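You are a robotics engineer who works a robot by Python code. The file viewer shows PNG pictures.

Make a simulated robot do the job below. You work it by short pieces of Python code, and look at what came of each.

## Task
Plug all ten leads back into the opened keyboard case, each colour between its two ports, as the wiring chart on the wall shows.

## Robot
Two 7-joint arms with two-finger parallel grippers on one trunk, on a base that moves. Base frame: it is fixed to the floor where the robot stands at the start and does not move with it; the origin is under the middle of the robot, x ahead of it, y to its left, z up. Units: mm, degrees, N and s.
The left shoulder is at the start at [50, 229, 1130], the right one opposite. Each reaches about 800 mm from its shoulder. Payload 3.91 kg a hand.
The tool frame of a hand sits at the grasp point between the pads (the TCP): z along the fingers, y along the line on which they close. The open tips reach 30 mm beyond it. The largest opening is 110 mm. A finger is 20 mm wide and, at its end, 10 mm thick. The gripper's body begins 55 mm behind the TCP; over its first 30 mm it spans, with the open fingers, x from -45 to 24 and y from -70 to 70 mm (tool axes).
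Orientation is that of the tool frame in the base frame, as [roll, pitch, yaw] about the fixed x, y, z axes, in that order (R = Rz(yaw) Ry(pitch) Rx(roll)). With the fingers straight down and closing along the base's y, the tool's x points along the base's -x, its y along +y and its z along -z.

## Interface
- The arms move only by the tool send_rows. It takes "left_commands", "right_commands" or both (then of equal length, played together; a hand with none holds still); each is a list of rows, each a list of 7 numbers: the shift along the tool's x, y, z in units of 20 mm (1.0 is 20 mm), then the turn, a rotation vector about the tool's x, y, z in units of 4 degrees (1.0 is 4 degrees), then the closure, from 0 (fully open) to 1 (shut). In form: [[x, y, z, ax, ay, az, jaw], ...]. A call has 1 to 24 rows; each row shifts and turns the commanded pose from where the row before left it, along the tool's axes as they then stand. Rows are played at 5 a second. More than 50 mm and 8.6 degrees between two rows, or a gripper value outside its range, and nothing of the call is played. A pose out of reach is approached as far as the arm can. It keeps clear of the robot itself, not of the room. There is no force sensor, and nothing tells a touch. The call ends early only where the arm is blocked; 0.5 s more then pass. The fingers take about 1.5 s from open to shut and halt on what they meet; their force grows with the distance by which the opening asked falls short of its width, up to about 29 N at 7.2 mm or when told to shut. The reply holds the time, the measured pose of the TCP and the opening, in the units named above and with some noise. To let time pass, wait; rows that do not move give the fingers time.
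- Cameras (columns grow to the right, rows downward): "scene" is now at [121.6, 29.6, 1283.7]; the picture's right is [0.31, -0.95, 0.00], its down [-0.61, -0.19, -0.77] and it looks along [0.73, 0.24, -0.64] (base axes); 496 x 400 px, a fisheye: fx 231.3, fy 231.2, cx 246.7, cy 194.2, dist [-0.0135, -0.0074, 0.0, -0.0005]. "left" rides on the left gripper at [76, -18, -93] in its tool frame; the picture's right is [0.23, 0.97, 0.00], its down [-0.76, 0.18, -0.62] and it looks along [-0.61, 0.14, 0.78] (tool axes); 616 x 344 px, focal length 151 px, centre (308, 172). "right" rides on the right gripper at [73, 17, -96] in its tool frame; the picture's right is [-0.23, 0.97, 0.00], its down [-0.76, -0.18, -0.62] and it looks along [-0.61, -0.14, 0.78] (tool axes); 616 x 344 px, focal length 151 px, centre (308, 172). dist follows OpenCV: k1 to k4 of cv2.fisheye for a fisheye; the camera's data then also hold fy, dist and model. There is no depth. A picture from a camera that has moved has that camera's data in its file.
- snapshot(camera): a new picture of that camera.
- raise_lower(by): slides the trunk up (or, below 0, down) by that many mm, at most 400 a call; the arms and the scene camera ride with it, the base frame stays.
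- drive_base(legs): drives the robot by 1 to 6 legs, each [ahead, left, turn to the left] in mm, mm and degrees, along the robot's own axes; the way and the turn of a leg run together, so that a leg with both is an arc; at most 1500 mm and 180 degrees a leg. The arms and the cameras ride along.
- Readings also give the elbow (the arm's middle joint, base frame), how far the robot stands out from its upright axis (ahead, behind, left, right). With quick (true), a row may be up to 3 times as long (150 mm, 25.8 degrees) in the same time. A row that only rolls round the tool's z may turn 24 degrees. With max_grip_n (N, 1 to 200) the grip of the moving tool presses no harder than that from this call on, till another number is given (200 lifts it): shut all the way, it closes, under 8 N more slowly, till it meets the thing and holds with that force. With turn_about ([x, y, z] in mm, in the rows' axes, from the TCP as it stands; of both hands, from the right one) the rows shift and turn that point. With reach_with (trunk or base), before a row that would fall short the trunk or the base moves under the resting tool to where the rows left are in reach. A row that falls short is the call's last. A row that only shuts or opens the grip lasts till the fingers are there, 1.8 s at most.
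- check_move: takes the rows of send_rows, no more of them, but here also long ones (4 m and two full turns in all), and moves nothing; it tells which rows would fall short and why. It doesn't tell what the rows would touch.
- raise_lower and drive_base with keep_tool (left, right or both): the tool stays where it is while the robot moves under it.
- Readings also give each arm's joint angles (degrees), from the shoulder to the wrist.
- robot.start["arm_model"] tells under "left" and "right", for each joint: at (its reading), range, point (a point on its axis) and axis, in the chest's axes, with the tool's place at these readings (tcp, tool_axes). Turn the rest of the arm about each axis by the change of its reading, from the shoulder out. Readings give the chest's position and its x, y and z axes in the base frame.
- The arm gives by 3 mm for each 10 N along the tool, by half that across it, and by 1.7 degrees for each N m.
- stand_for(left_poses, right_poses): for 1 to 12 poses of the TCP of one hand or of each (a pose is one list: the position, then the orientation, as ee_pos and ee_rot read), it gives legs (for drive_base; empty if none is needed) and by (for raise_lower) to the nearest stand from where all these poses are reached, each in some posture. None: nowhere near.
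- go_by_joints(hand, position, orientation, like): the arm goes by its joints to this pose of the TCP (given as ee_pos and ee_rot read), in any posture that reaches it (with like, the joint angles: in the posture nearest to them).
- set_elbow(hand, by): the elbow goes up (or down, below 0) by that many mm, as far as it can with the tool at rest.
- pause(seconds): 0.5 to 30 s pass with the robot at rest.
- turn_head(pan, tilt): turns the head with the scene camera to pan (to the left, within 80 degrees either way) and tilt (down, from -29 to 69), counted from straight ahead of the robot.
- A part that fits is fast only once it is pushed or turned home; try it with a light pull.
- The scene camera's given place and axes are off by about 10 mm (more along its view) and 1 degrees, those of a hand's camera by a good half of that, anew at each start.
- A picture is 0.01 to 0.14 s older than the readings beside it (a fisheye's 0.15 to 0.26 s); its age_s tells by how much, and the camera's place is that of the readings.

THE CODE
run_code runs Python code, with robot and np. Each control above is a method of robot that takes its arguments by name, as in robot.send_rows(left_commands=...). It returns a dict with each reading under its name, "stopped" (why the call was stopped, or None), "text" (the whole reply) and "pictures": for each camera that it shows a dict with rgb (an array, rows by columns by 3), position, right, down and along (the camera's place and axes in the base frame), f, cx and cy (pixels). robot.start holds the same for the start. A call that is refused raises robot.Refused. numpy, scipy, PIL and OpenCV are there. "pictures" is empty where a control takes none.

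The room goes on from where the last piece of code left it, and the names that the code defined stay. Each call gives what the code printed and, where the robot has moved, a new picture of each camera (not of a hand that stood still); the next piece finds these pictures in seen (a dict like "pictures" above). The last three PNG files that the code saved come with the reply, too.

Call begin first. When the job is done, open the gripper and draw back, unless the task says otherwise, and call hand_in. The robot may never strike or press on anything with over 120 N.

Request:
begin()

```text
The code runs in /workdir/runs/start0.
time_s: 0.0
left_ee_pos: [490.0, 229.5, 1131.1]
left_ee_rot: [-180.0, 0.1, -179.9]
left_grip_width: 109.7
left_joint angles: [109.4, 41.1, -84.0, 84.2, -76.7, 109.8, -133.8]
left_elbow: [284.5, 419.9, 1213.0]
right_ee_pos: [415.3, -35.2, 1129.1]
right_ee_rot: [-180.0, 0.0, -180.0]
right_grip_width: 109.8
right_joint angles: [100.6, 16.4, -68.1, 91.4, -78.2, 114.3, -100.5]
right_elbow: [346.4, -299.5, 1190.7]
trunk travel left (down, up): [-350.0, 153.0]
robot x, y, heading: [-0.7, 3.6, 0.2]
stands out: [538.0, 295.0, 483.0, 365.0]
chest position: [-0.8, 0.4, 1129.1]
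chest axes: [[1.0, 0.0, 0.0], [0.0, 1.0, 0.0], [0.0, 0.0, 1.0]]
head pan, tilt: [17.8, 39.6]
at 0 s; pictures: scene, right, left
```

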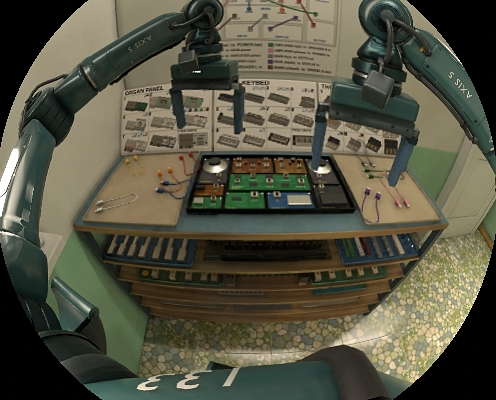

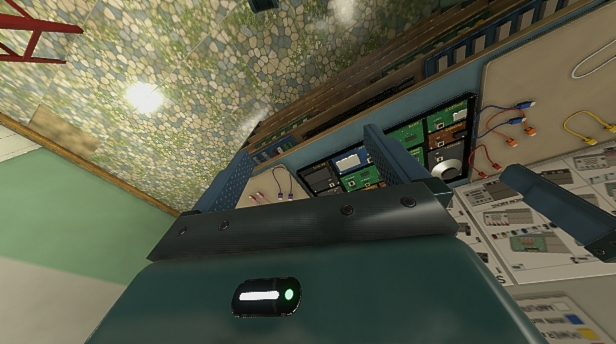

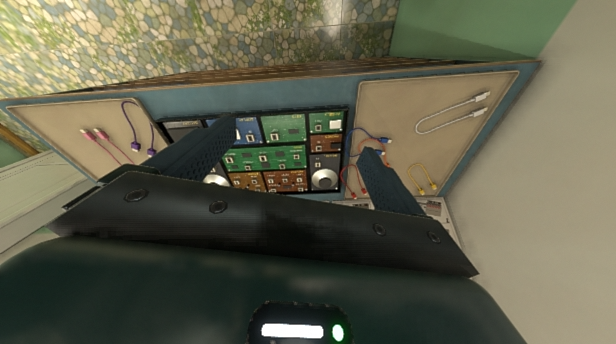

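```python
import numpy as np, cv2, time
from PIL import Image
from scipy.spatial.transform import Rotation as Rot
print({k:(v if k not in('pictures','text') else None) for k,v in robot.start.items()})
for k,p in robot.start['pictures'].items():
    print(k,{a:b for a,b in p.items() if a!='rgb'})
def save(p,name,scale=2,crop=None):
    im=p['rgb'] if isinstance(p,dict) else p
    if crop is not None:
        x0,y0,x1,y1=crop; im=im[y0:y1,x0:x1]
    im=cv2.resize(np.ascontiguousarray(im),None,fx=scale,fy=scale,interpolation=cv2.INTER_CUBIC)
    Image.fromarray(im).save(name)
save(robot.start['pictures']['scene'],'s0.png',3)
r=robot.turn_head(pan=18,tilt=0)
print(r['text'])
s=robot.snapshot(camera='scene')
print(s.keys())
save(s['pictures']['scene'],'s1.png',3)
```

```text
{'stopped': None, 'text': None, 'time_s': 0.0, 'left_ee_pos': [490.0, 229.5, 1131.1], 'left_ee_rot': [-180.0, 0.1, -179.9], 'left_grip_width': 109.7, 'left_joint angles': [109.4, 41.1, -84.0, 84.2, -76.7, 109.8, -133.8], 'left_elbow': [284.5, 419.9, 1213.0], 'right_ee_pos': [415.3, -35.2, 1129.1], 'right_ee_rot': [-180.0, 0.0, -180.0], 'right_grip_width': 109.8, 'right_joint angles': [100.6, 16.4, -68.1, 91.4, -78.2, 114.3, -100.5], 'right_elbow': [346.4, -299.5, 1190.7], 'trunk travel left (down, up)': [-350.0, 153.0], 'robot x, y, heading': [-0.7, 3.6, 0.2], 'stands out': [538.0, 295.0, 483.0, 365.0], 'chest position': [-0.8, 0.4, 1129.1], 'chest axes': [[1.0, 0.0, 0.0], [0.0, 1.0, 0.0], [0.0, 0.0, 1.0]], 'head pan, tilt': [17.8, 39.6], 'pictures': None, 'arm_model': {'left': {'at': [109.43, 41.12, -84.03, 84.19, -76.69, 109.81, -133.8], 'range': [[-66.0, 170.0], [-23.0, 147.0], [-147.0, 147.0], [2.0, 144.0], [-164.0, 164.0], [-115.0, 115.0], [-172.0, 172.0]], 'point': [[50.0, 164.6, 0.0], [50.0, 229.0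, 0.0], [116.1, 290.2, 23.3], [281.9, 417.9, 84.0], [357.3, 367.3, 120.9], [490.2, 228.9, 190.2], [490.2, 228.9, 135.2]], 'axis': [[0.0, -1.0, 0.0], [-0.3327, 0.0, 0.943], [-0.7104, -0.6577, -0.2506], [0.3954, -0.0783, -0.9152], [-0.6512, 0.6788, -0.3394], [0.7214, 0.6925, 0.0009], [-0.001, -0.0002, 1.0]], 'slides': [False, False, False, False, False, False, False], 'tcp': [490.4, 228.9, 0.2], 'tool_axes': [[-1.0, -0.0004, -0.001], [-0.0004, 1.0, 0.0002], [0.001, 0.0002, -1.0]]}, 'right': {'at': [100.56, 16.39, -68.07, 91.36, -78.25, 114.26, -100.51], 'range': [[-66.0, 170.0], [-23.0, 147.0], [-147.0, 147.0], [2.0, 144.0], [-164.0, 164.0], [-115.0, 115.0], [-172.0, 172.0]], 'point': [[50.0, -164.6, 0.0], [50.0, -229.0, 0.0], [137.7, -255.2, 16.3], [346.1, -298.7, 62.8], [381.1, -217.8, 105.9], [415.0, -35.0, 189.8], [415.0, -35.0, 134.8]], 'axis': [[0.0, -1.0, 0.0], [0.1832, 0.0, -0.9831], [0.9431, -0.2822, 0.1758], [-0.2736, -0.3583, 0.8926], [0.1664, 0.8964, 0.4108], [-0.9832, 0.1825, 0.0001], [-0.0001, 0.0, -1.0]], 'slides': [False, False, False, False, False, False, False], 'tcp': [415.0, -35.0, -0.2], 'tool_axes': [[-1.0, 0.0001, 0.0001], [0.0001, 1.0, 0.0], [-0.0001, 0.0, -1.0]]}}}
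scene {'position': array([ 121.6,   29.6, 1283.7]), 'right': array([ 0.3056, -0.9522,  0.    ]), 'down': array([-0.6066, -0.1947, -0.7708]), 'along': array([ 0.7339,  0.2355, -0.6371]), 'f': 231.3, 'cx': 246.7, 'cy': 194.2, 'fy': 231.2, 'dist': array([-0.0135, -0.0074,  0.    , -0.0005]), 'model': 'fisheye', 'age_s': 0.207}
right {'position': array([ 343. ,  -17.5, 1226.4]), 'right': array([0.2268, 0.9739, 0.0011]), 'down': array([ 0.7609, -0.1778,  0.624 ]), 'along': array([ 0.608 , -0.1407, -0.7814]), 'f': 151.2, 'cx': 308.0, 'cy': 172.0, 'age_s': 0.04}
left {'position': array([ 415.1,  209.9, 1223. ]), 'right': array([-2.274e-01,  9.738e-01, -4.000e-04]), 'down': array([0.7605, 0.1779, 0.6245]), 'along': array([ 0.6082,  0.1417, -0.781 ]), 'f': 151.2, 'cx': 308.0, 'cy': 172.0, 'age_s': 0.033}
time_s: 1.5
left_ee_pos: [490.0, 229.5, 1131.1]
left_ee_rot: [-180.0, 0.1, -179.9]
left_grip_width: 109.7
left_joint angles: [109.4, 41.1, -84.0, 84.2, -76.7, 109.8, -133.8]
left_elbow: [284.5, 419.9, 1213.0]
right_ee_pos: [415.3, -35.2, 1129.0]
right_ee_rot: [-180.0, 0.0, -180.0]
right_grip_width: 109.8
right_joint angles: [100.6, 16.4, -68.1, 91.4, -78.2, 114.3, -100.5]
right_elbow: [346.4, -299.5, 1190.7]
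trunk travel left (down, up): [-350.0, 153.0]
robot x, y, heading: [-0.7, 3.6, 0.2]
stands out: [538.0, 295.0, 483.0, 365.0]
chest position: [-0.8, 0.4, 1129.1]
chest axes: [[1.0, 0.0, 0.0], [0.0, 1.0, 0.0], [0.0, 0.0, 1.0]]
head pan, tilt: [18.0, 0.0]
dict_keys(['stopped', 'text', 'taken', 'pictures'])
at 1 s; pictures: scene, s0.png, s1.png
```

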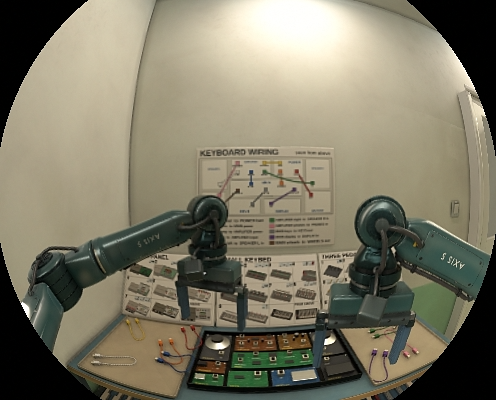

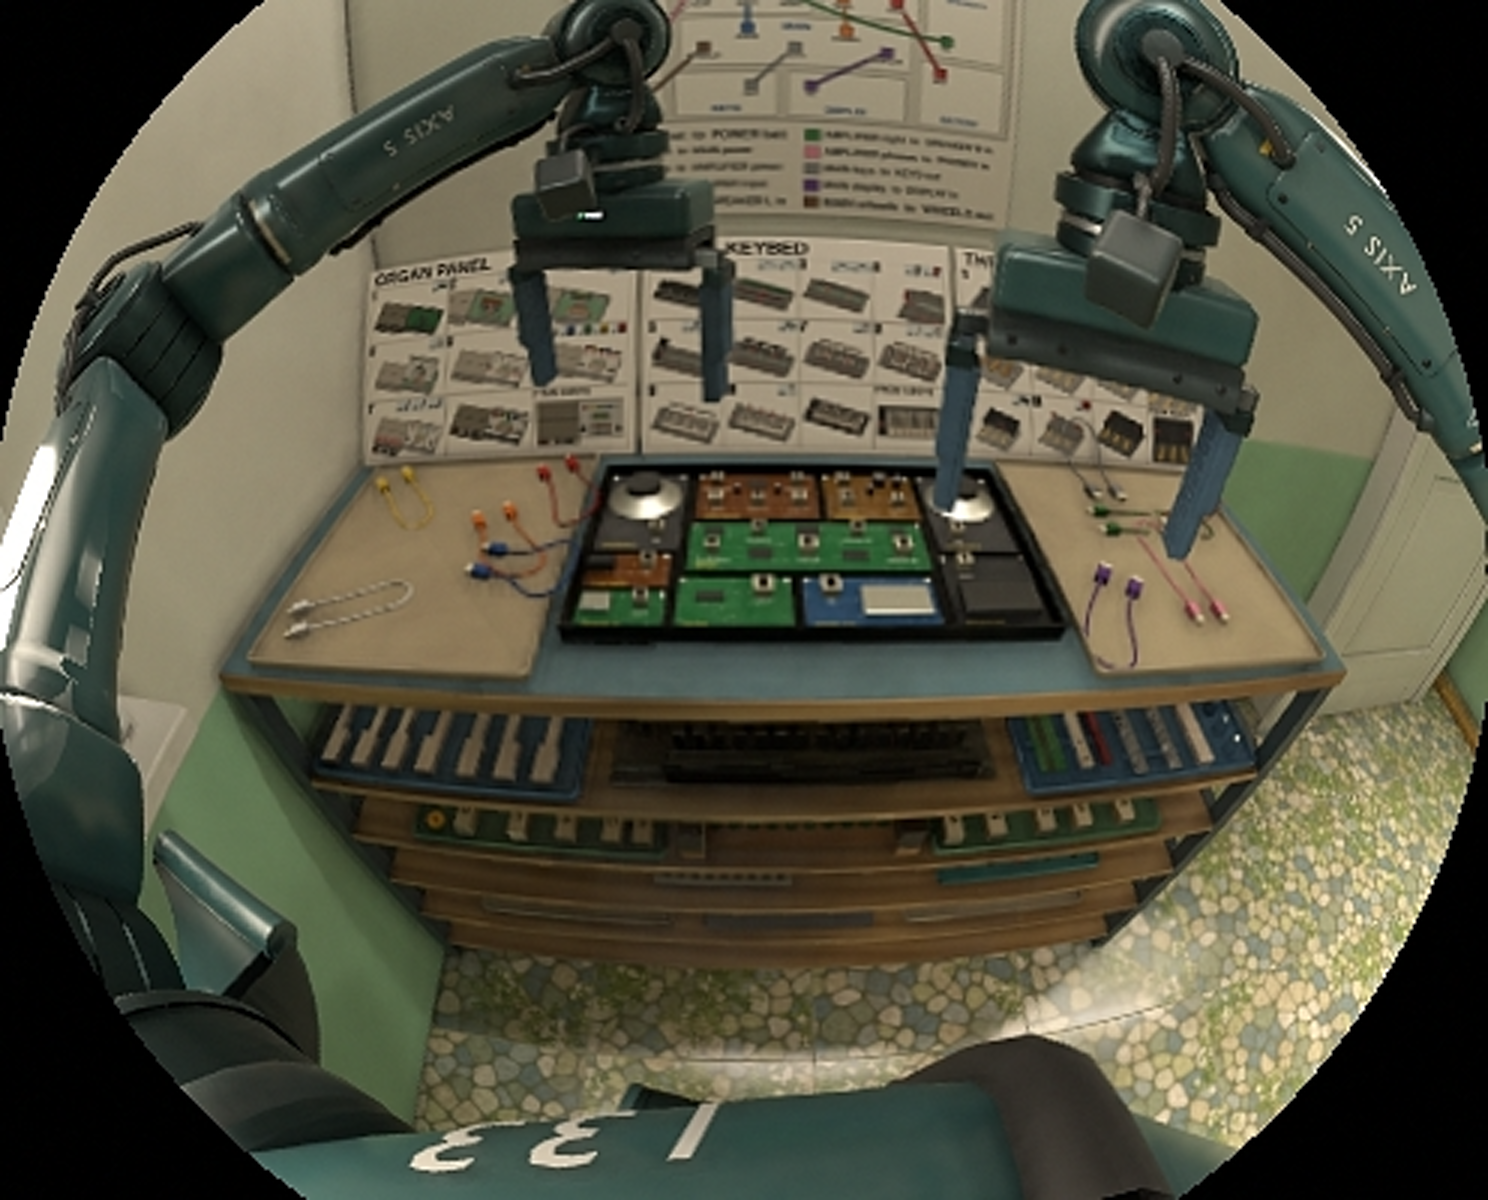

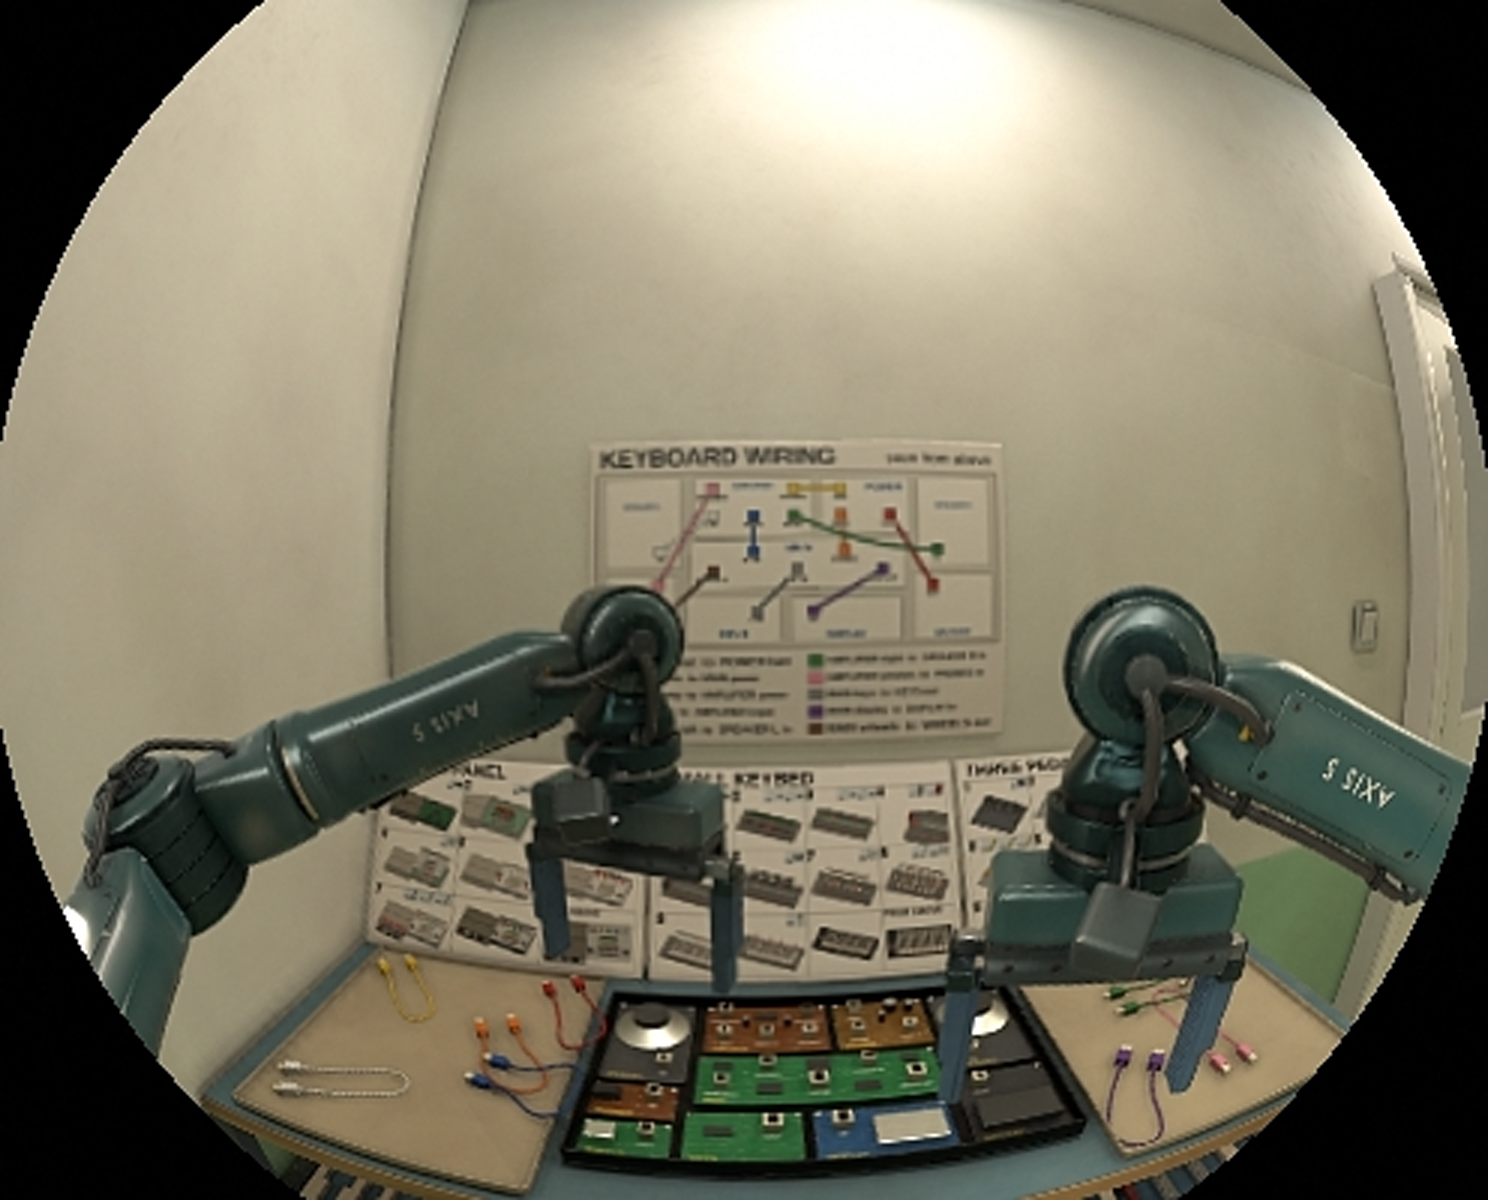

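```python
def ray(p,u,v):
    x=(u-p['cx'])/p['f']; y=(v-p['cy'])/p.get('fy',p['f'])
    if p.get('model')=='fisheye':
        rd=np.hypot(x,y); k=p['dist']; th=rd
        for _ in range(20):
            th=rd/(1+k[0]*th**2+k[1]*th**4+k[2]*th**6+k[3]*th**8)
        s=np.sin(th)/max(rd,1e-9); d=np.array([x*s,y*s,np.cos(th)])
    else: d=np.array([x,y,1.])
    d=d[0]*np.array(p['right'])+d[1]*np.array(p['down'])+d[2]*np.array(p['along'])
    return d/np.linalg.norm(d)
def onz(p,u,v,z):
    d=ray(p,u,v); o=np.array(p['position']); return o+d*(z-o[2])/d[2]
def proj(p,P):
    P=np.atleast_2d(P)-np.array(p['position'])
    X=P@np.array(p['right']);Y=P@np.array(p['down']);Z=P@np.array(p['along'])
    if p.get('model')=='fisheye':
        r=np.hypot(X,Y); th=np.arctan2(r,Z);k=p['dist']
        rd=th*(1+k[0]*th**2+k[1]*th**4+k[2]*th**6+k[3]*th**8)
        return np.stack([p['cx']+p['f']*rd*X/np.maximum(r,1e-9),p['cy']+p.get('fy',p['f'])*rd*Y/np.maximum(r,1e-9)],-1)
    Z=np.where(Z>1,Z,np.nan)
    return np.stack([p['cx']+p['f']*X/Z,p['cy']+p['f']*Y/Z],-1)
def tri(obs):
    A=np.zeros((3,3));b=np.zeros(3)
    for p,u,v in obs:
        d=ray(p,u,v);M=np.eye(3)-np.outer(d,d);A+=M;b+=M@np.array(p['position'])
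    P=np.linalg.solve(A,b)
    return P,[np.round(proj(p,P)[0]-[u,v],1) for p,u,v in obs]
S0=robot.start['pictures']
# case corners
print(tri([(S0['scene'],187,210),(S0['left'],348,107)]))
print(tri([(S0['scene'],214,165),(S0['left'],324,177),(S0['right'],450,168)]))
print(tri([(S0['scene'],74,226),(S0['left'],540,61)]))
print(tri([(S0['scene'],367,191),(S0['left'],136,146)]))
```

```text
(array([491.37464448, 318.6813957 , 864.45482994]), [array([-0.6,  0. ]), array([-0.8,  0.2])])
(array([690.14060165, 322.24500378, 882.05821319]), [array([0.4, 0.8]), array([-0.2,  0.5]), array([1.1, 0.1])])
(array([321.03798172, 684.28722769, 829.15722131]), [array([-0.6, -0.4]), array([-1.8,  0. ])])
(array([ 689.3090702 , -161.06658143,  895.09369905]), [array([-0.4,  0.6]), array([-0.9,  0.6])])
at 1 s; pictures: none, as the robot has not moved
```

```python
p=S0['scene']
for n,(u,v,z) in dict(FL=(74,226,835),FR=(447,224,835),Fm=(260,234,835),cFL=(187,210,864),cFR=(354,209,864),cBL=(201,155,864),cBR=(329,156,864),BL=(121,154,835),baseL=(149,317,0),baseR=(367,315,0)).items():
    print(n,onz(p,u,v,z).round())
p=S0['left']
for n,(u,v,z) in dict(FL=(540,61,835),FR=(0,100,835),cFL=(348,107,864),cFR=(156,121,864)).items():
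    print(n,onz(p,u,v,z).round())
save(S0['left'],'l0.png',3)
```

```text
FL [318. 672. 835.]
FR [ 697. -525.  835.]
Fm [497. 115. 835.]
cFL [492. 317. 864.]
cFR [ 635. -127.  864.]
cBL [770. 415. 864.]
cBR [919. -45. 864.]
BL [737. 824. 835.]
baseL [340. 706.   0.]
baseR [ 725. -545.    0.]
FL [322. 681. 835.]
FR [ 670. -484.  835.]
cFL [491. 320. 864.]
cFR [ 625. -115.  864.]
at 1 s; pictures: l0.png
```

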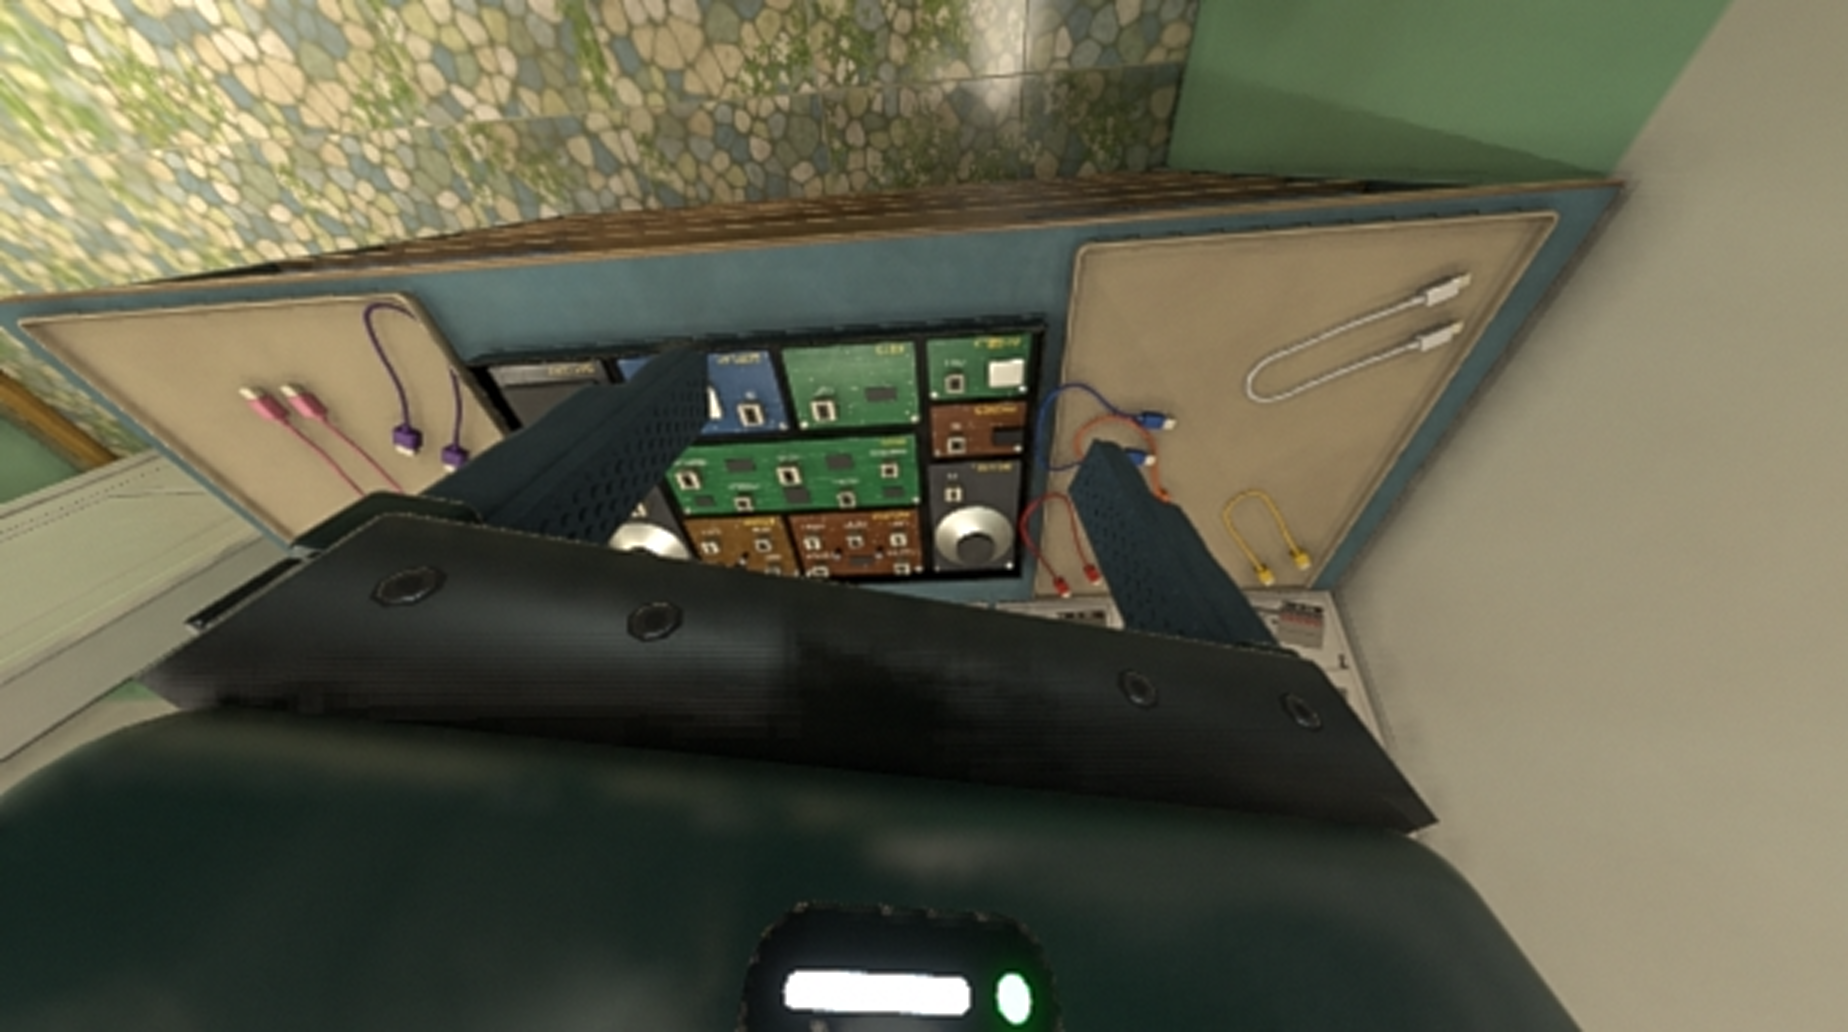

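```python
r=robot.drive_base(legs=[[0,0,17.5],[90,-80,0]])
print(r['text'])
r=robot.turn_head(pan=0,tilt=25)
s=robot.snapshot(camera='scene')['pictures']['scene']
save(s,'s1.png',3)
```

```text
time_s: 4.1
left_ee_pos: [505.8, 316.3, 1130.9]
left_ee_rot: [179.8, 0.1, -162.6]
left_grip_width: 109.7
left_joint angles: [109.4, 41.1, -84.0, 84.2, -76.7, 109.8, -133.8]
left_elbow: [250.0, 432.6, 1212.8]
right_ee_pos: [514.6, 41.7, 1129.1]
right_ee_rot: [180.0, 0.0, -162.5]
right_grip_width: 109.8
right_joint angles: [100.5, 16.4, -68.1, 91.4, -78.2, 114.3, -100.5]
right_elbow: [527.1, -230.5, 1193.1]
trunk travel left (down, up): [-350.0, 153.0]
robot x, y, heading: [109.8, -47.2, 17.5]
stands out: [539.0, 295.0, 483.0, 365.0]
chest position: [109.1, -49.6, 1129.2]
chest axes: [[0.9537, 0.3008, -0.0002], [-0.3008, 0.9537, 0.0002], [0.0002, -0.0001, 1.0]]
head pan, tilt: [18.0, 0.0]
at 5 s; pictures: scene, right, left, s1.png
```

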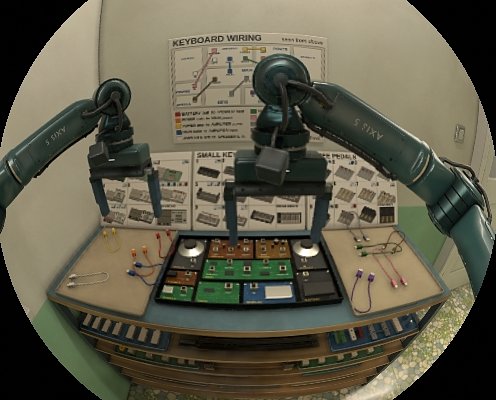

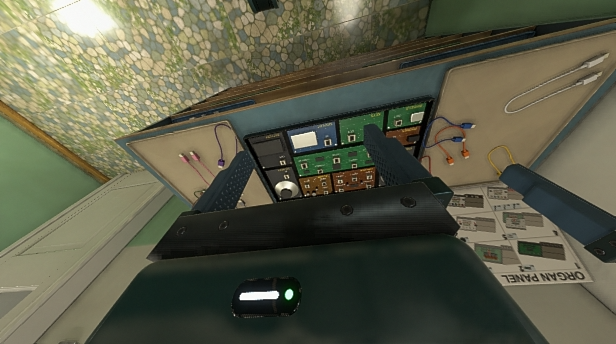

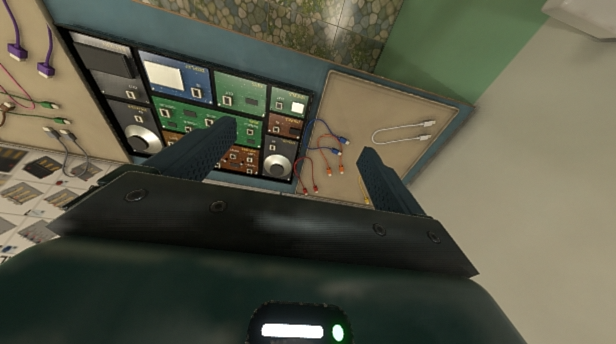

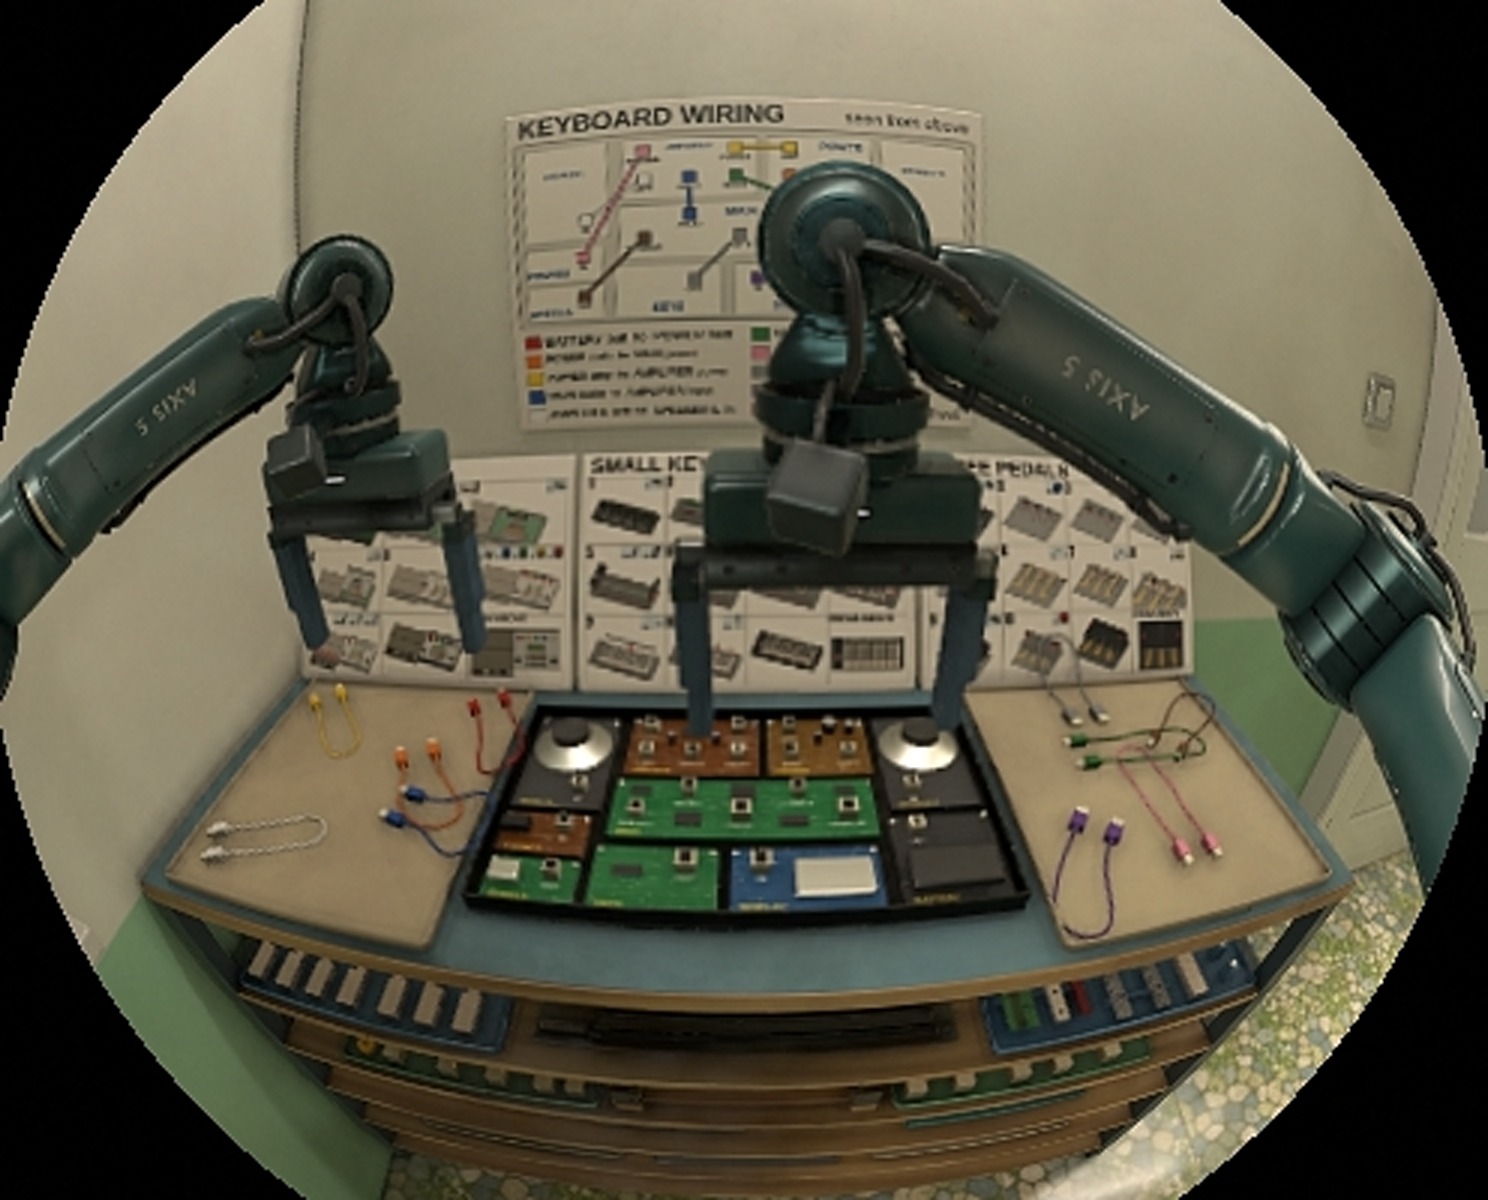

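```python
YAW=17.5
RW=Rot.from_euler('z',-YAW,degrees=True).as_matrix()  # base->W
ST={}; JAW={'left':0.,'right':0.}
def upd(r):
    ST['r']=r
    for h in('left','right'):
        if h+'_ee_pos' in r:
            ST[h]=(RW@np.array(r[h+'_ee_pos']),RW@Rot.from_euler('xyz',r[h+'_ee_rot'],degrees=True).as_matrix())
            ST[h+'_w']=r[h+'_grip_width']; ST[h+'_q']=np.array(r[h+'_joint angles']); ST[h+'_e']=RW@np.array(r[h+'_elbow'])
    if r.get('stopped'): print('STOPPED:',r['stopped'])
    return r
def toW(p):
    q=dict(p)
    for k in('position','right','down','along'): q[k]=RW@np.array(p[k])
    return q
def snap(c):
    return toW(robot.snapshot(camera=c)['pictures'][c])
def tobase(p,R):
    return list(map(float,RW.T@np.array(p))),list(map(float,Rot.from_matrix(RW.T@R).as_euler('xyz',degrees=True)))
def Rz(a): return Rot.from_euler('z',a,degrees=True).as_matrix()
def Ry(a): return Rot.from_euler('y',a,degrees=True).as_matrix()
def Rx(a): return Rot.from_euler('x',a,degrees=True).as_matrix()
RD=np.diag([-1.,1,-1])
def ori(yaw,tilt=0,roll=0):
    # yaw 0: camera on robot side (-x). tilt>0: fingers point forward (+x of yaw), camera goes low; tilt<0: camera goes on top
    return Rz(yaw)@Ry(-tilt)@Rx(roll)@RD
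def path_rows(p0,R0,wps,jaw,step=30,astep=7,n=None):
    rows=[];poses=[]
    p,R=np.array(p0,float),R0
    for (p1,R1) in wps:
        p1=np.array(p1,float)
        rv=Rot.from_matrix(R.T@R1).as_rotvec()
        m=n or max(1,int(np.ceil(max(np.linalg.norm(p1-p)/step,np.degrees(np.linalg.norm(rv))/astep))))
        for i in range(1,m+1):
            poses.append((p+(p1-p)*i/m,R@Rot.from_rotvec(rv*i/m).as_matrix()))
        p,R=p1,R1
    return poses2rows(p0,R0,poses,jaw)
def poses2rows(p0,R0,poses,jaw):
    rows=[];p,R=np.array(p0,float),R0
    for p1,R1 in poses:
        rows.append([float(x) for x in list(R.T@(p1-p)/20)+list(np.degrees(Rot.from_matrix(R.T@R1).as_rotvec())/4)+[jaw]])
        p,R=p1,R1
    return rows
def play(rows,**kw):
    n=max(len(v) for v in rows.values())
    for h in rows:
        rows[h]=rows[h]+[[0,0,0,0,0,0,rows[h][-1][6]]]*(n-len(rows[h]))
    for i in range(0,n,24):
        r=upd(robot.send_rows(**{h+'_commands':v[i:i+24] for h,v in rows.items()},**kw))
        if r.get('stopped'): break
    return r
def go(h,p=None,R=None,jaw=None,step=30,astep=7,via=(),**kw):
    p0,R0=ST[h]
    if p is None:p=p0
    if R is None:R=R0
    if jaw is not None: JAW[h]=jaw
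    r=play({h:path_rows(p0,R0,list(via)+[(p,R)],JAW[h],step,astep)},**kw)
    e=ST[h][0]-p; ea=np.degrees(Rot.from_matrix(R.T@ST[h][1]).magnitude())
    if np.linalg.norm(e)>2 or ea>1: print(h,'err',e.round(1),round(ea,1))
    return r
def chk(h,p,R,via=()):
    p0,R0=ST[h]
    rows=path_rows(p0,R0,list(via)+[(p,R)],JAW[h],n=1)
    return robot.check_move(**{h+'_commands':rows})
def show():
    for h in('left','right'):
        p,R=ST[h]; print(h,p.round(1),'z',R[:,2].round(2),'x',R[:,0].round(2),'w',ST[h+'_w'],'q',ST[h+'_q'],'elb',ST[h+'_e'].round())
    print('chest',(RW@np.array(ST['r']['chest position'])).round(1),'t',ST['r']['time_s'])
upd(robot.pause(seconds=0.5)); show()
c=chk('right',[520,-350,1100],ori(0)); print(c)
go('right',[520,-350,1100],ori(0)); show()
upd(robot.turn_head(pan=0,tilt=0))
s=snap('scene'); save(s,'s1.png',6,(150,130,350,280))
```

```text
left [ 577.7  149.5 1130.9] z [ 0.  0. -1.] x [-1.  0. -0.] w 109.7 q [ 109.4   41.1  -84.    84.2  -76.7  109.8 -133.8] elb [ 371.  340. 1213.]
right [ 503.5 -115.1 1129.2] z [-0.  0. -1.] x [-1. -0.  0.] w 109.8 q [ 100.6   16.4  -68.1   91.4  -78.2  114.3 -100.5] elb [ 435. -380. 1192.]
chest [  89.4  -80.3 1129.2] t 5.9
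{'stopped': None, 'text': 'every row is in reach', 'every row is in reach': '', 'pictures': {}}
left [ 577.8  149.7 1130.8] z [ 0.  0. -1.] x [-1.  0.  0.] w 109.7 q [ 109.4   41.2  -84.1   84.3  -76.7  109.7 -133.8] elb [ 369.  340. 1215.]
right [ 521.2 -349.9 1101.2] z [-0.  0. -1.] x [-1. -0.  0.] w 109.8 q [ 109.3   55.3  -85.6  101.6  -74.5  107.4 -131. ] elb [ 319. -552. 1197.]
chest [  88.7  -80.  1130.8] t 8.1
at 9 s; pictures: scene, right, s1.png
```

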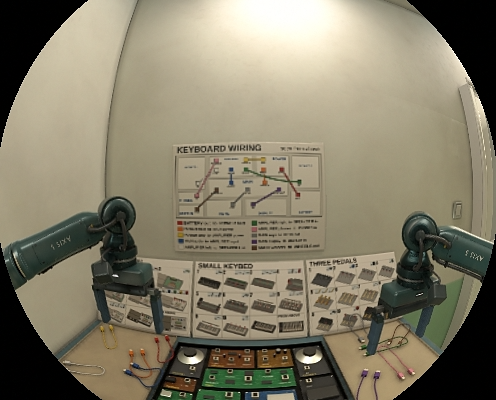

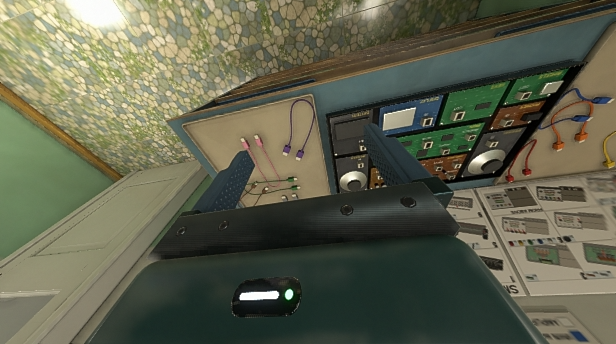

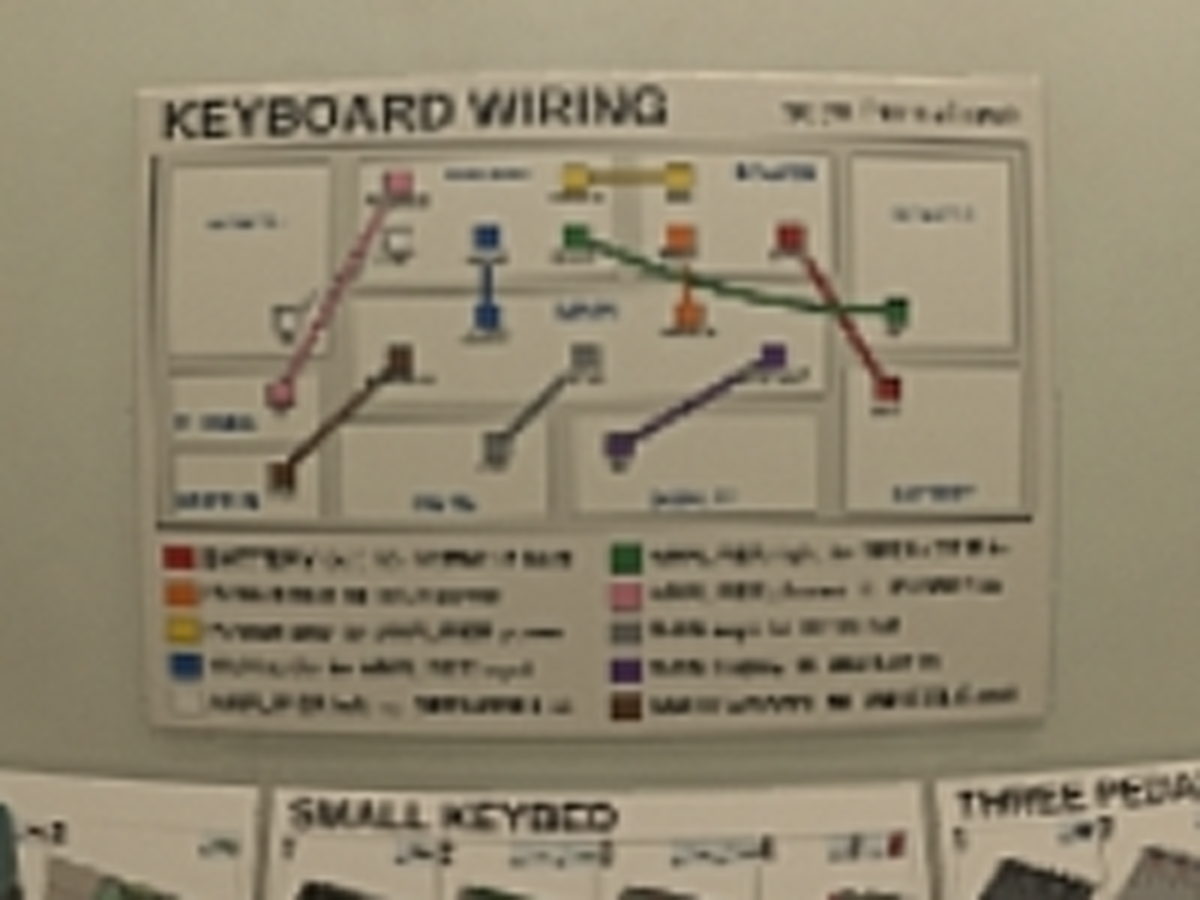

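```python
upd(robot.turn_head(pan=0,tilt=40))
go('left',[520,230,1100],ori(0))
PICS=[]
go('right',[640,-200,960],ori(0,-10),via=[([620,-250,1050],ori(0))]); show()
p=snap('right');PICS.append(p);save(p,'a.png',3,(0,0,616,230))
go('right',[640,-60,960],ori(0,-10)); show()
p=snap('right');PICS.append(p);save(p,'b.png',3,(0,0,616,230))
go('right',[770,-60,960],ori(0,-10)); show()
p=snap('right');PICS.append(p);save(p,'c.png',3,(0,0,616,230))
```

```text
left err [ 2.6  2.5 -1.9] 0.2
right err [-1.5  0.6 -1.3] 0.3
left [ 522.5  231.7 1098.1] z [ 0.  0. -1.] x [-1.  0. -0.] w 109.7 q [ 114.    60.1  -92.   100.   -74.6  106.2 -138.1] elb [ 295.  407. 1200.]
right [ 638.5 -199.4  958.7] z [-0.18 -0.   -0.98] x [-0.98  0.    0.18] w 109.8 q [  93.1   18.5  -92.5   61.6  -79.9   97.6 -136.4] elb [ 438. -387. 1144.]
chest [  88.8  -80.3 1130.4] t 14.4
right err [0.  1.2 2.3] 0.2
left [ 522.5  231.6 1098.1] z [ 0.  0. -1.] x [-1.  0. -0.] w 109.7 q [ 114.    60.1  -92.   100.   -74.6  106.2 -138.1] elb [ 295.  407. 1200.]
right [640.  -58.8 962.3] z [-0.17  0.   -0.99] x [-0.99 -0.    0.17] w 109.8 q [  92.7   -6.   -91.5   38.7  -79.9   97.8 -134.7] elb [ 447. -252. 1142.]
chest [  88.8  -80.4 1130.4] t 15.9
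right err [-105.8    1.1    0.2] 0.4
left [ 522.7  231.5 1097.9] z [ 0.  0. -1.] x [-1.  0. -0.] w 109.7 q [ 113.9   60.2  -92.1  100.1  -74.7  106.1 -138.1] elb [ 295.  408. 1200.]
right [664.2 -58.9 960.2] z [-0.17  0.   -0.99] x [-0.99 -0.    0.17] w 109.8 q [  91.9  -22.7  -96.6    2.6  -78.1  100.1 -154.2] elb [ 417. -172. 1141.]
chest [  88.4  -79.8 1131.1] t 16.9
at 17 s; pictures: scene, right, left, a.png, b.png, c.png
```

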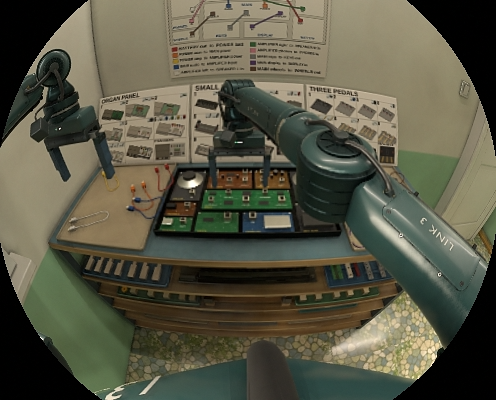

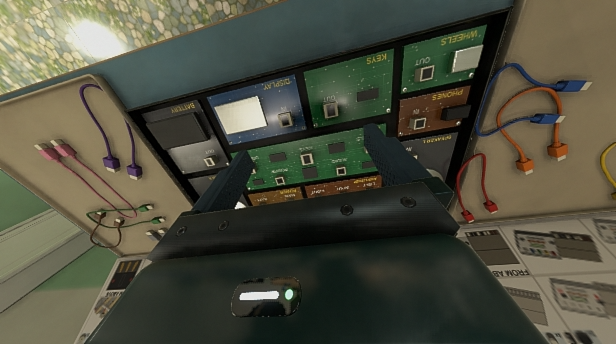

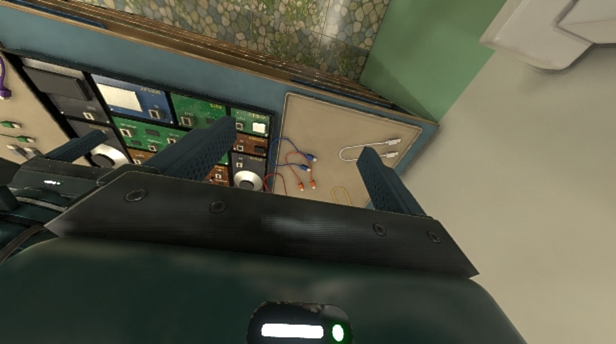

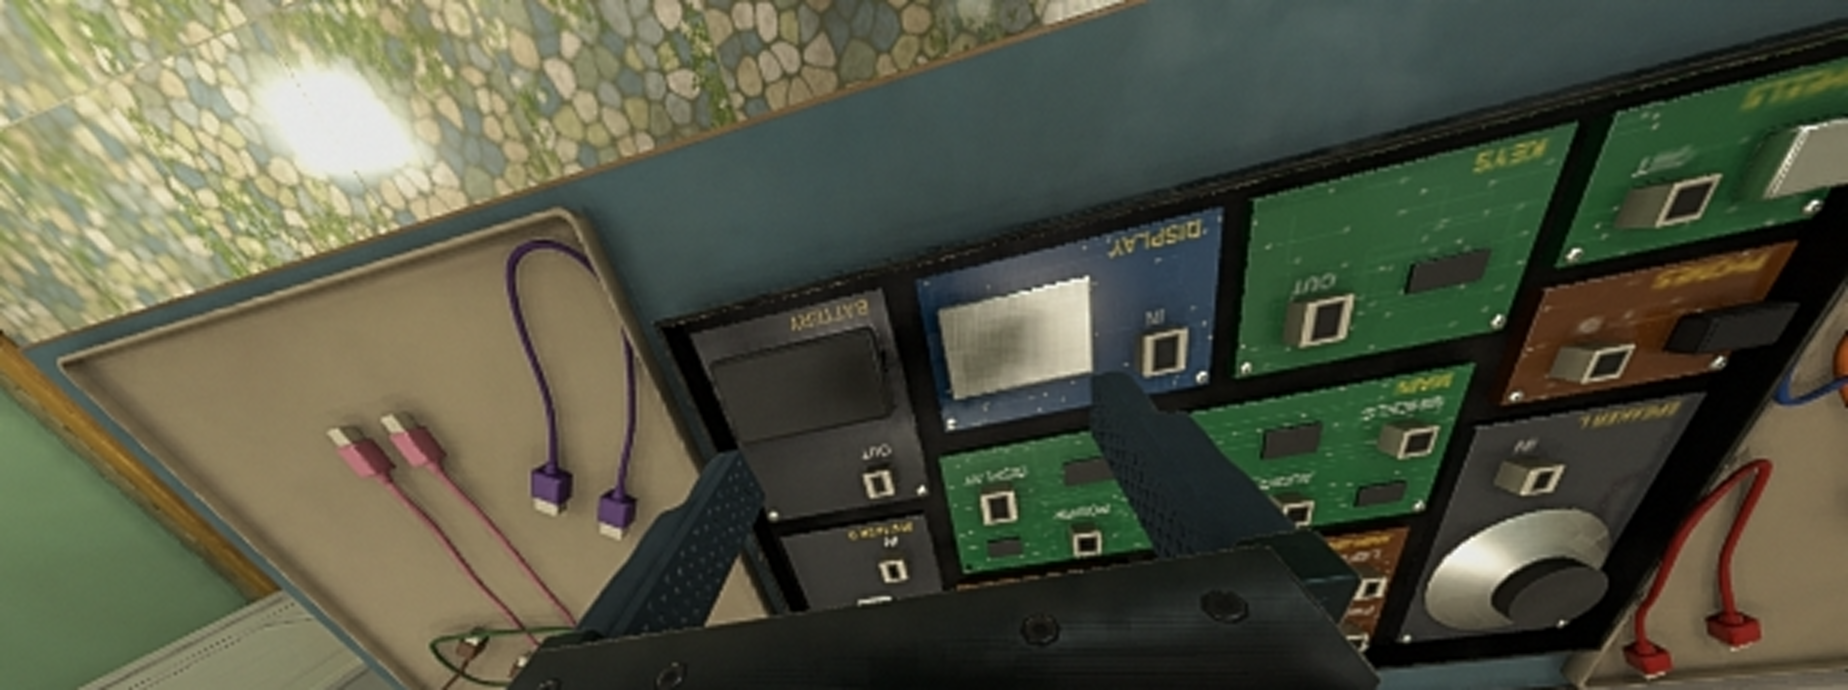

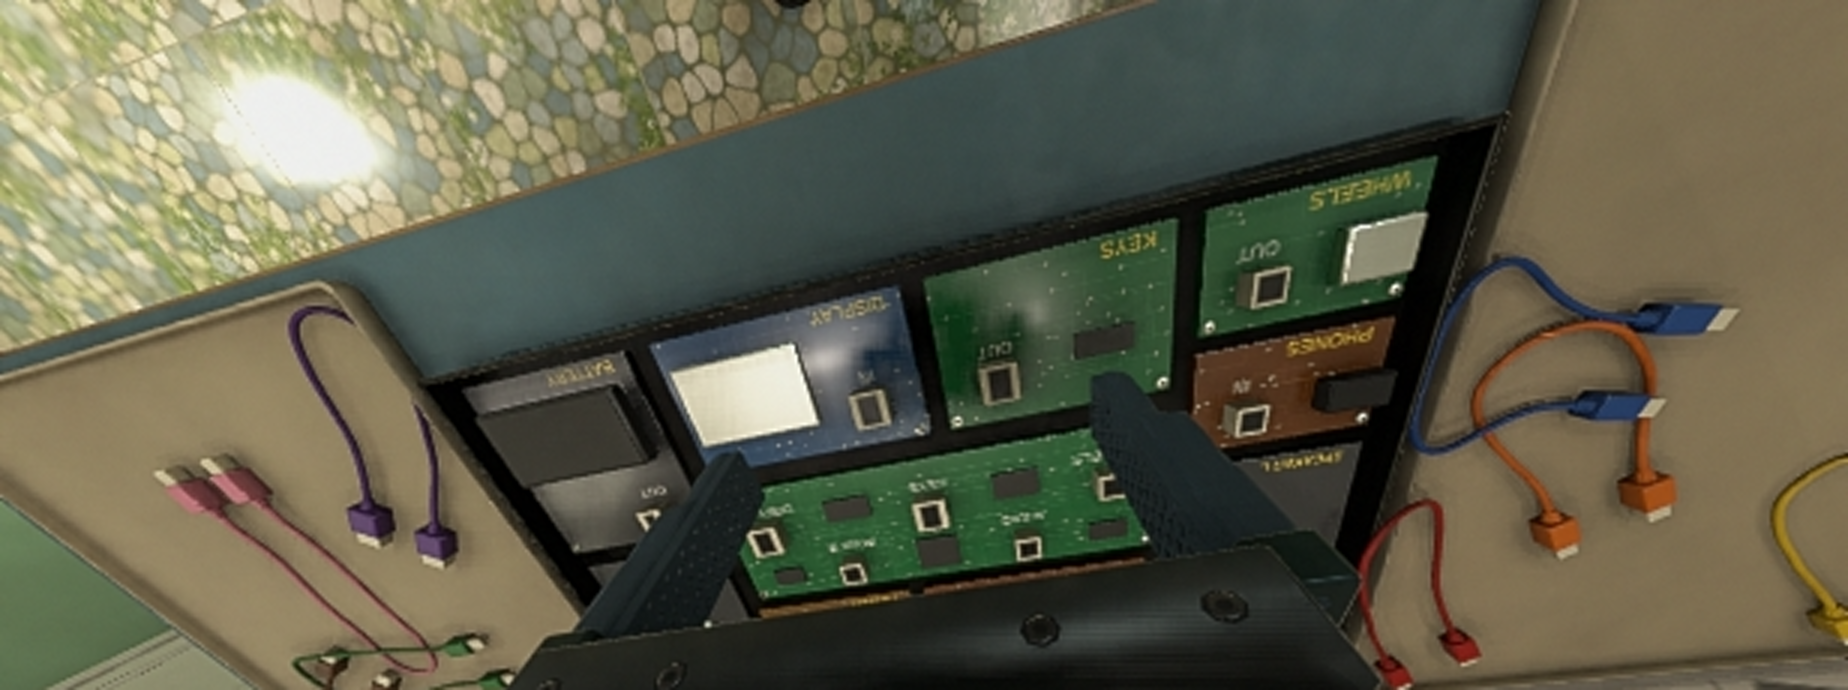

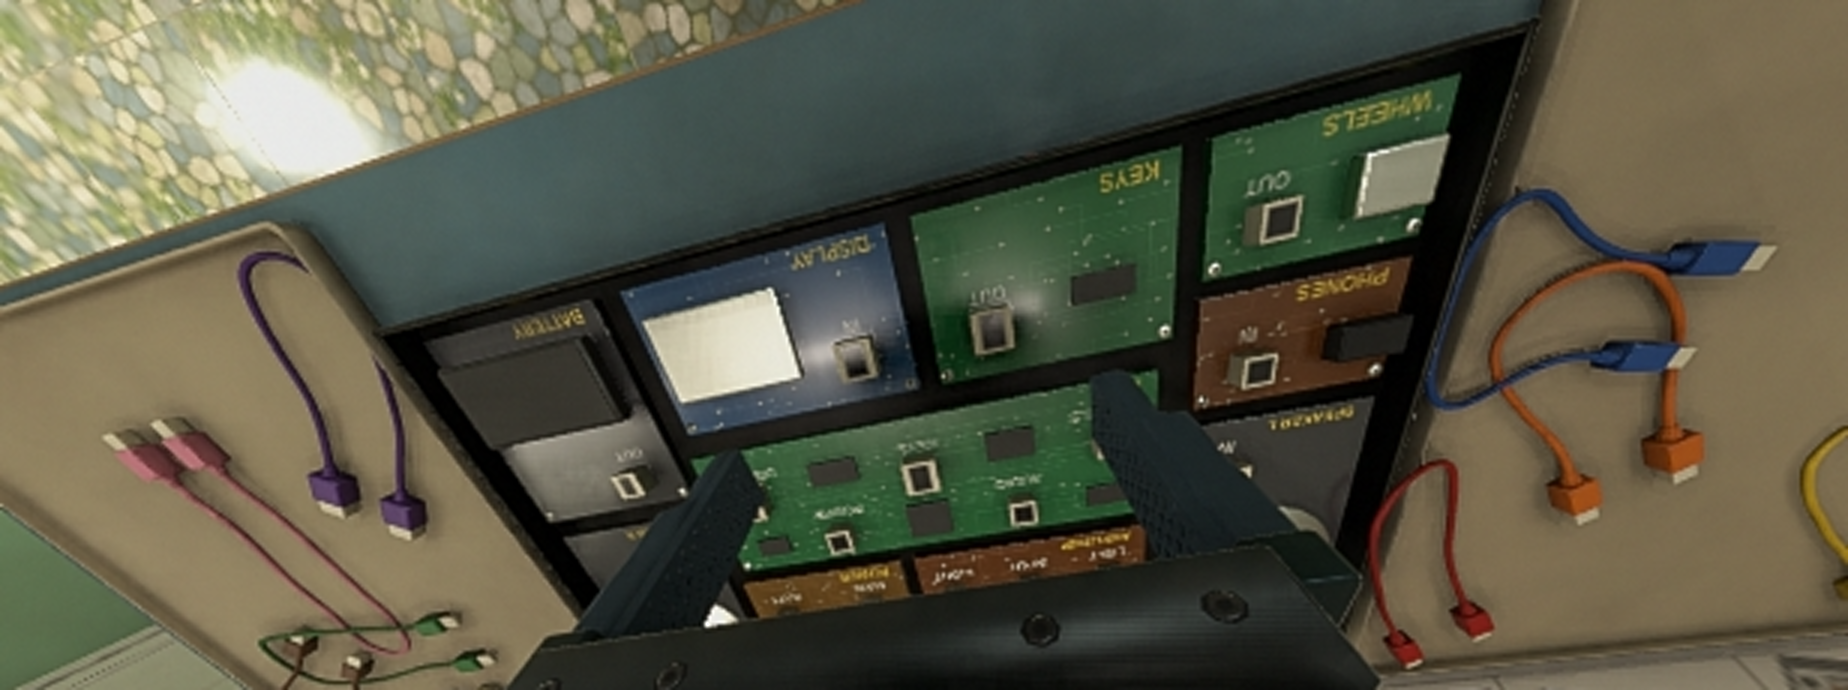

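```python
go('right',[470,-200,1080],ori(0,-35),via=[([600,-150,1050],ori(0,-10))]); show()
p=snap('right');save(p,'a.png',3,(0,0,616,230))
print(ST['r']['stands out'])
def grid(p,z,xs,ys,scale=3):
    im=cv2.resize(p['rgb'],None,fx=scale,fy=scale,interpolation=cv2.INTER_CUBIC)
    for x in xs:
        for y in ys:
            uv=proj(p,[x,y,z])[0]
            if np.all(np.isfinite(uv)) and abs(uv).max()<2000:
                c=tuple(((uv+.5)*scale).astype(int)); cv2.circle(im,c,3,(255,0,0),-1); cv2.putText(im,f'{x},{y}',c,0,.4,(255,0,255),1)
    return im
go('right',[400,-280,1080],ori(0,-45)); show()
p2=snap('right');save(p2,'b.png',3,(0,0,616,230))
print(ST['r']['stands out'])
```

```text
right err [-1.5 -1.3 -1.4] 0.2
left [ 522.5  232.  1097.8] z [ 0.  0. -1.] x [-1.  0.  0.] w 109.7 q [ 114.    60.1  -92.   100.   -74.6  106.3 -138.1] elb [ 297.  409. 1200.]
right [ 468.5 -201.3 1078.6] z [-0.57 -0.   -0.82] x [-0.82  0.    0.57] w 109.8 q [ 111.5   29.3 -101.1   88.6  -41.   108.1 -117.5] elb [ 400. -443. 1225.]
chest [  88.2  -79.6 1130. ] t 19.8
[546.0, 295.0, 551.0, 430.0]
left [ 522.   232.  1097.7] z [ 0.  0. -1.] x [-1.  0.  0.] w 109.7 q [ 113.8   60.2  -92.1  100.3  -74.7  106.  -138. ] elb [ 295.  408. 1199.]
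right [ 401.3 -279.4 1080.3] z [-0.71  0.   -0.71] x [-0.71  0.    0.71] w 109.8 q [ 111.3   46.5 -102.   104.2  -35.3  112.9 -115.3] elb [ 352. -520. 1210.]
chest [  88.3  -79.1 1131.5] t 21.1
[503.0, 295.0, 551.0, 507.0]
at 21 s; pictures: scene, right, a.png, b.png
```

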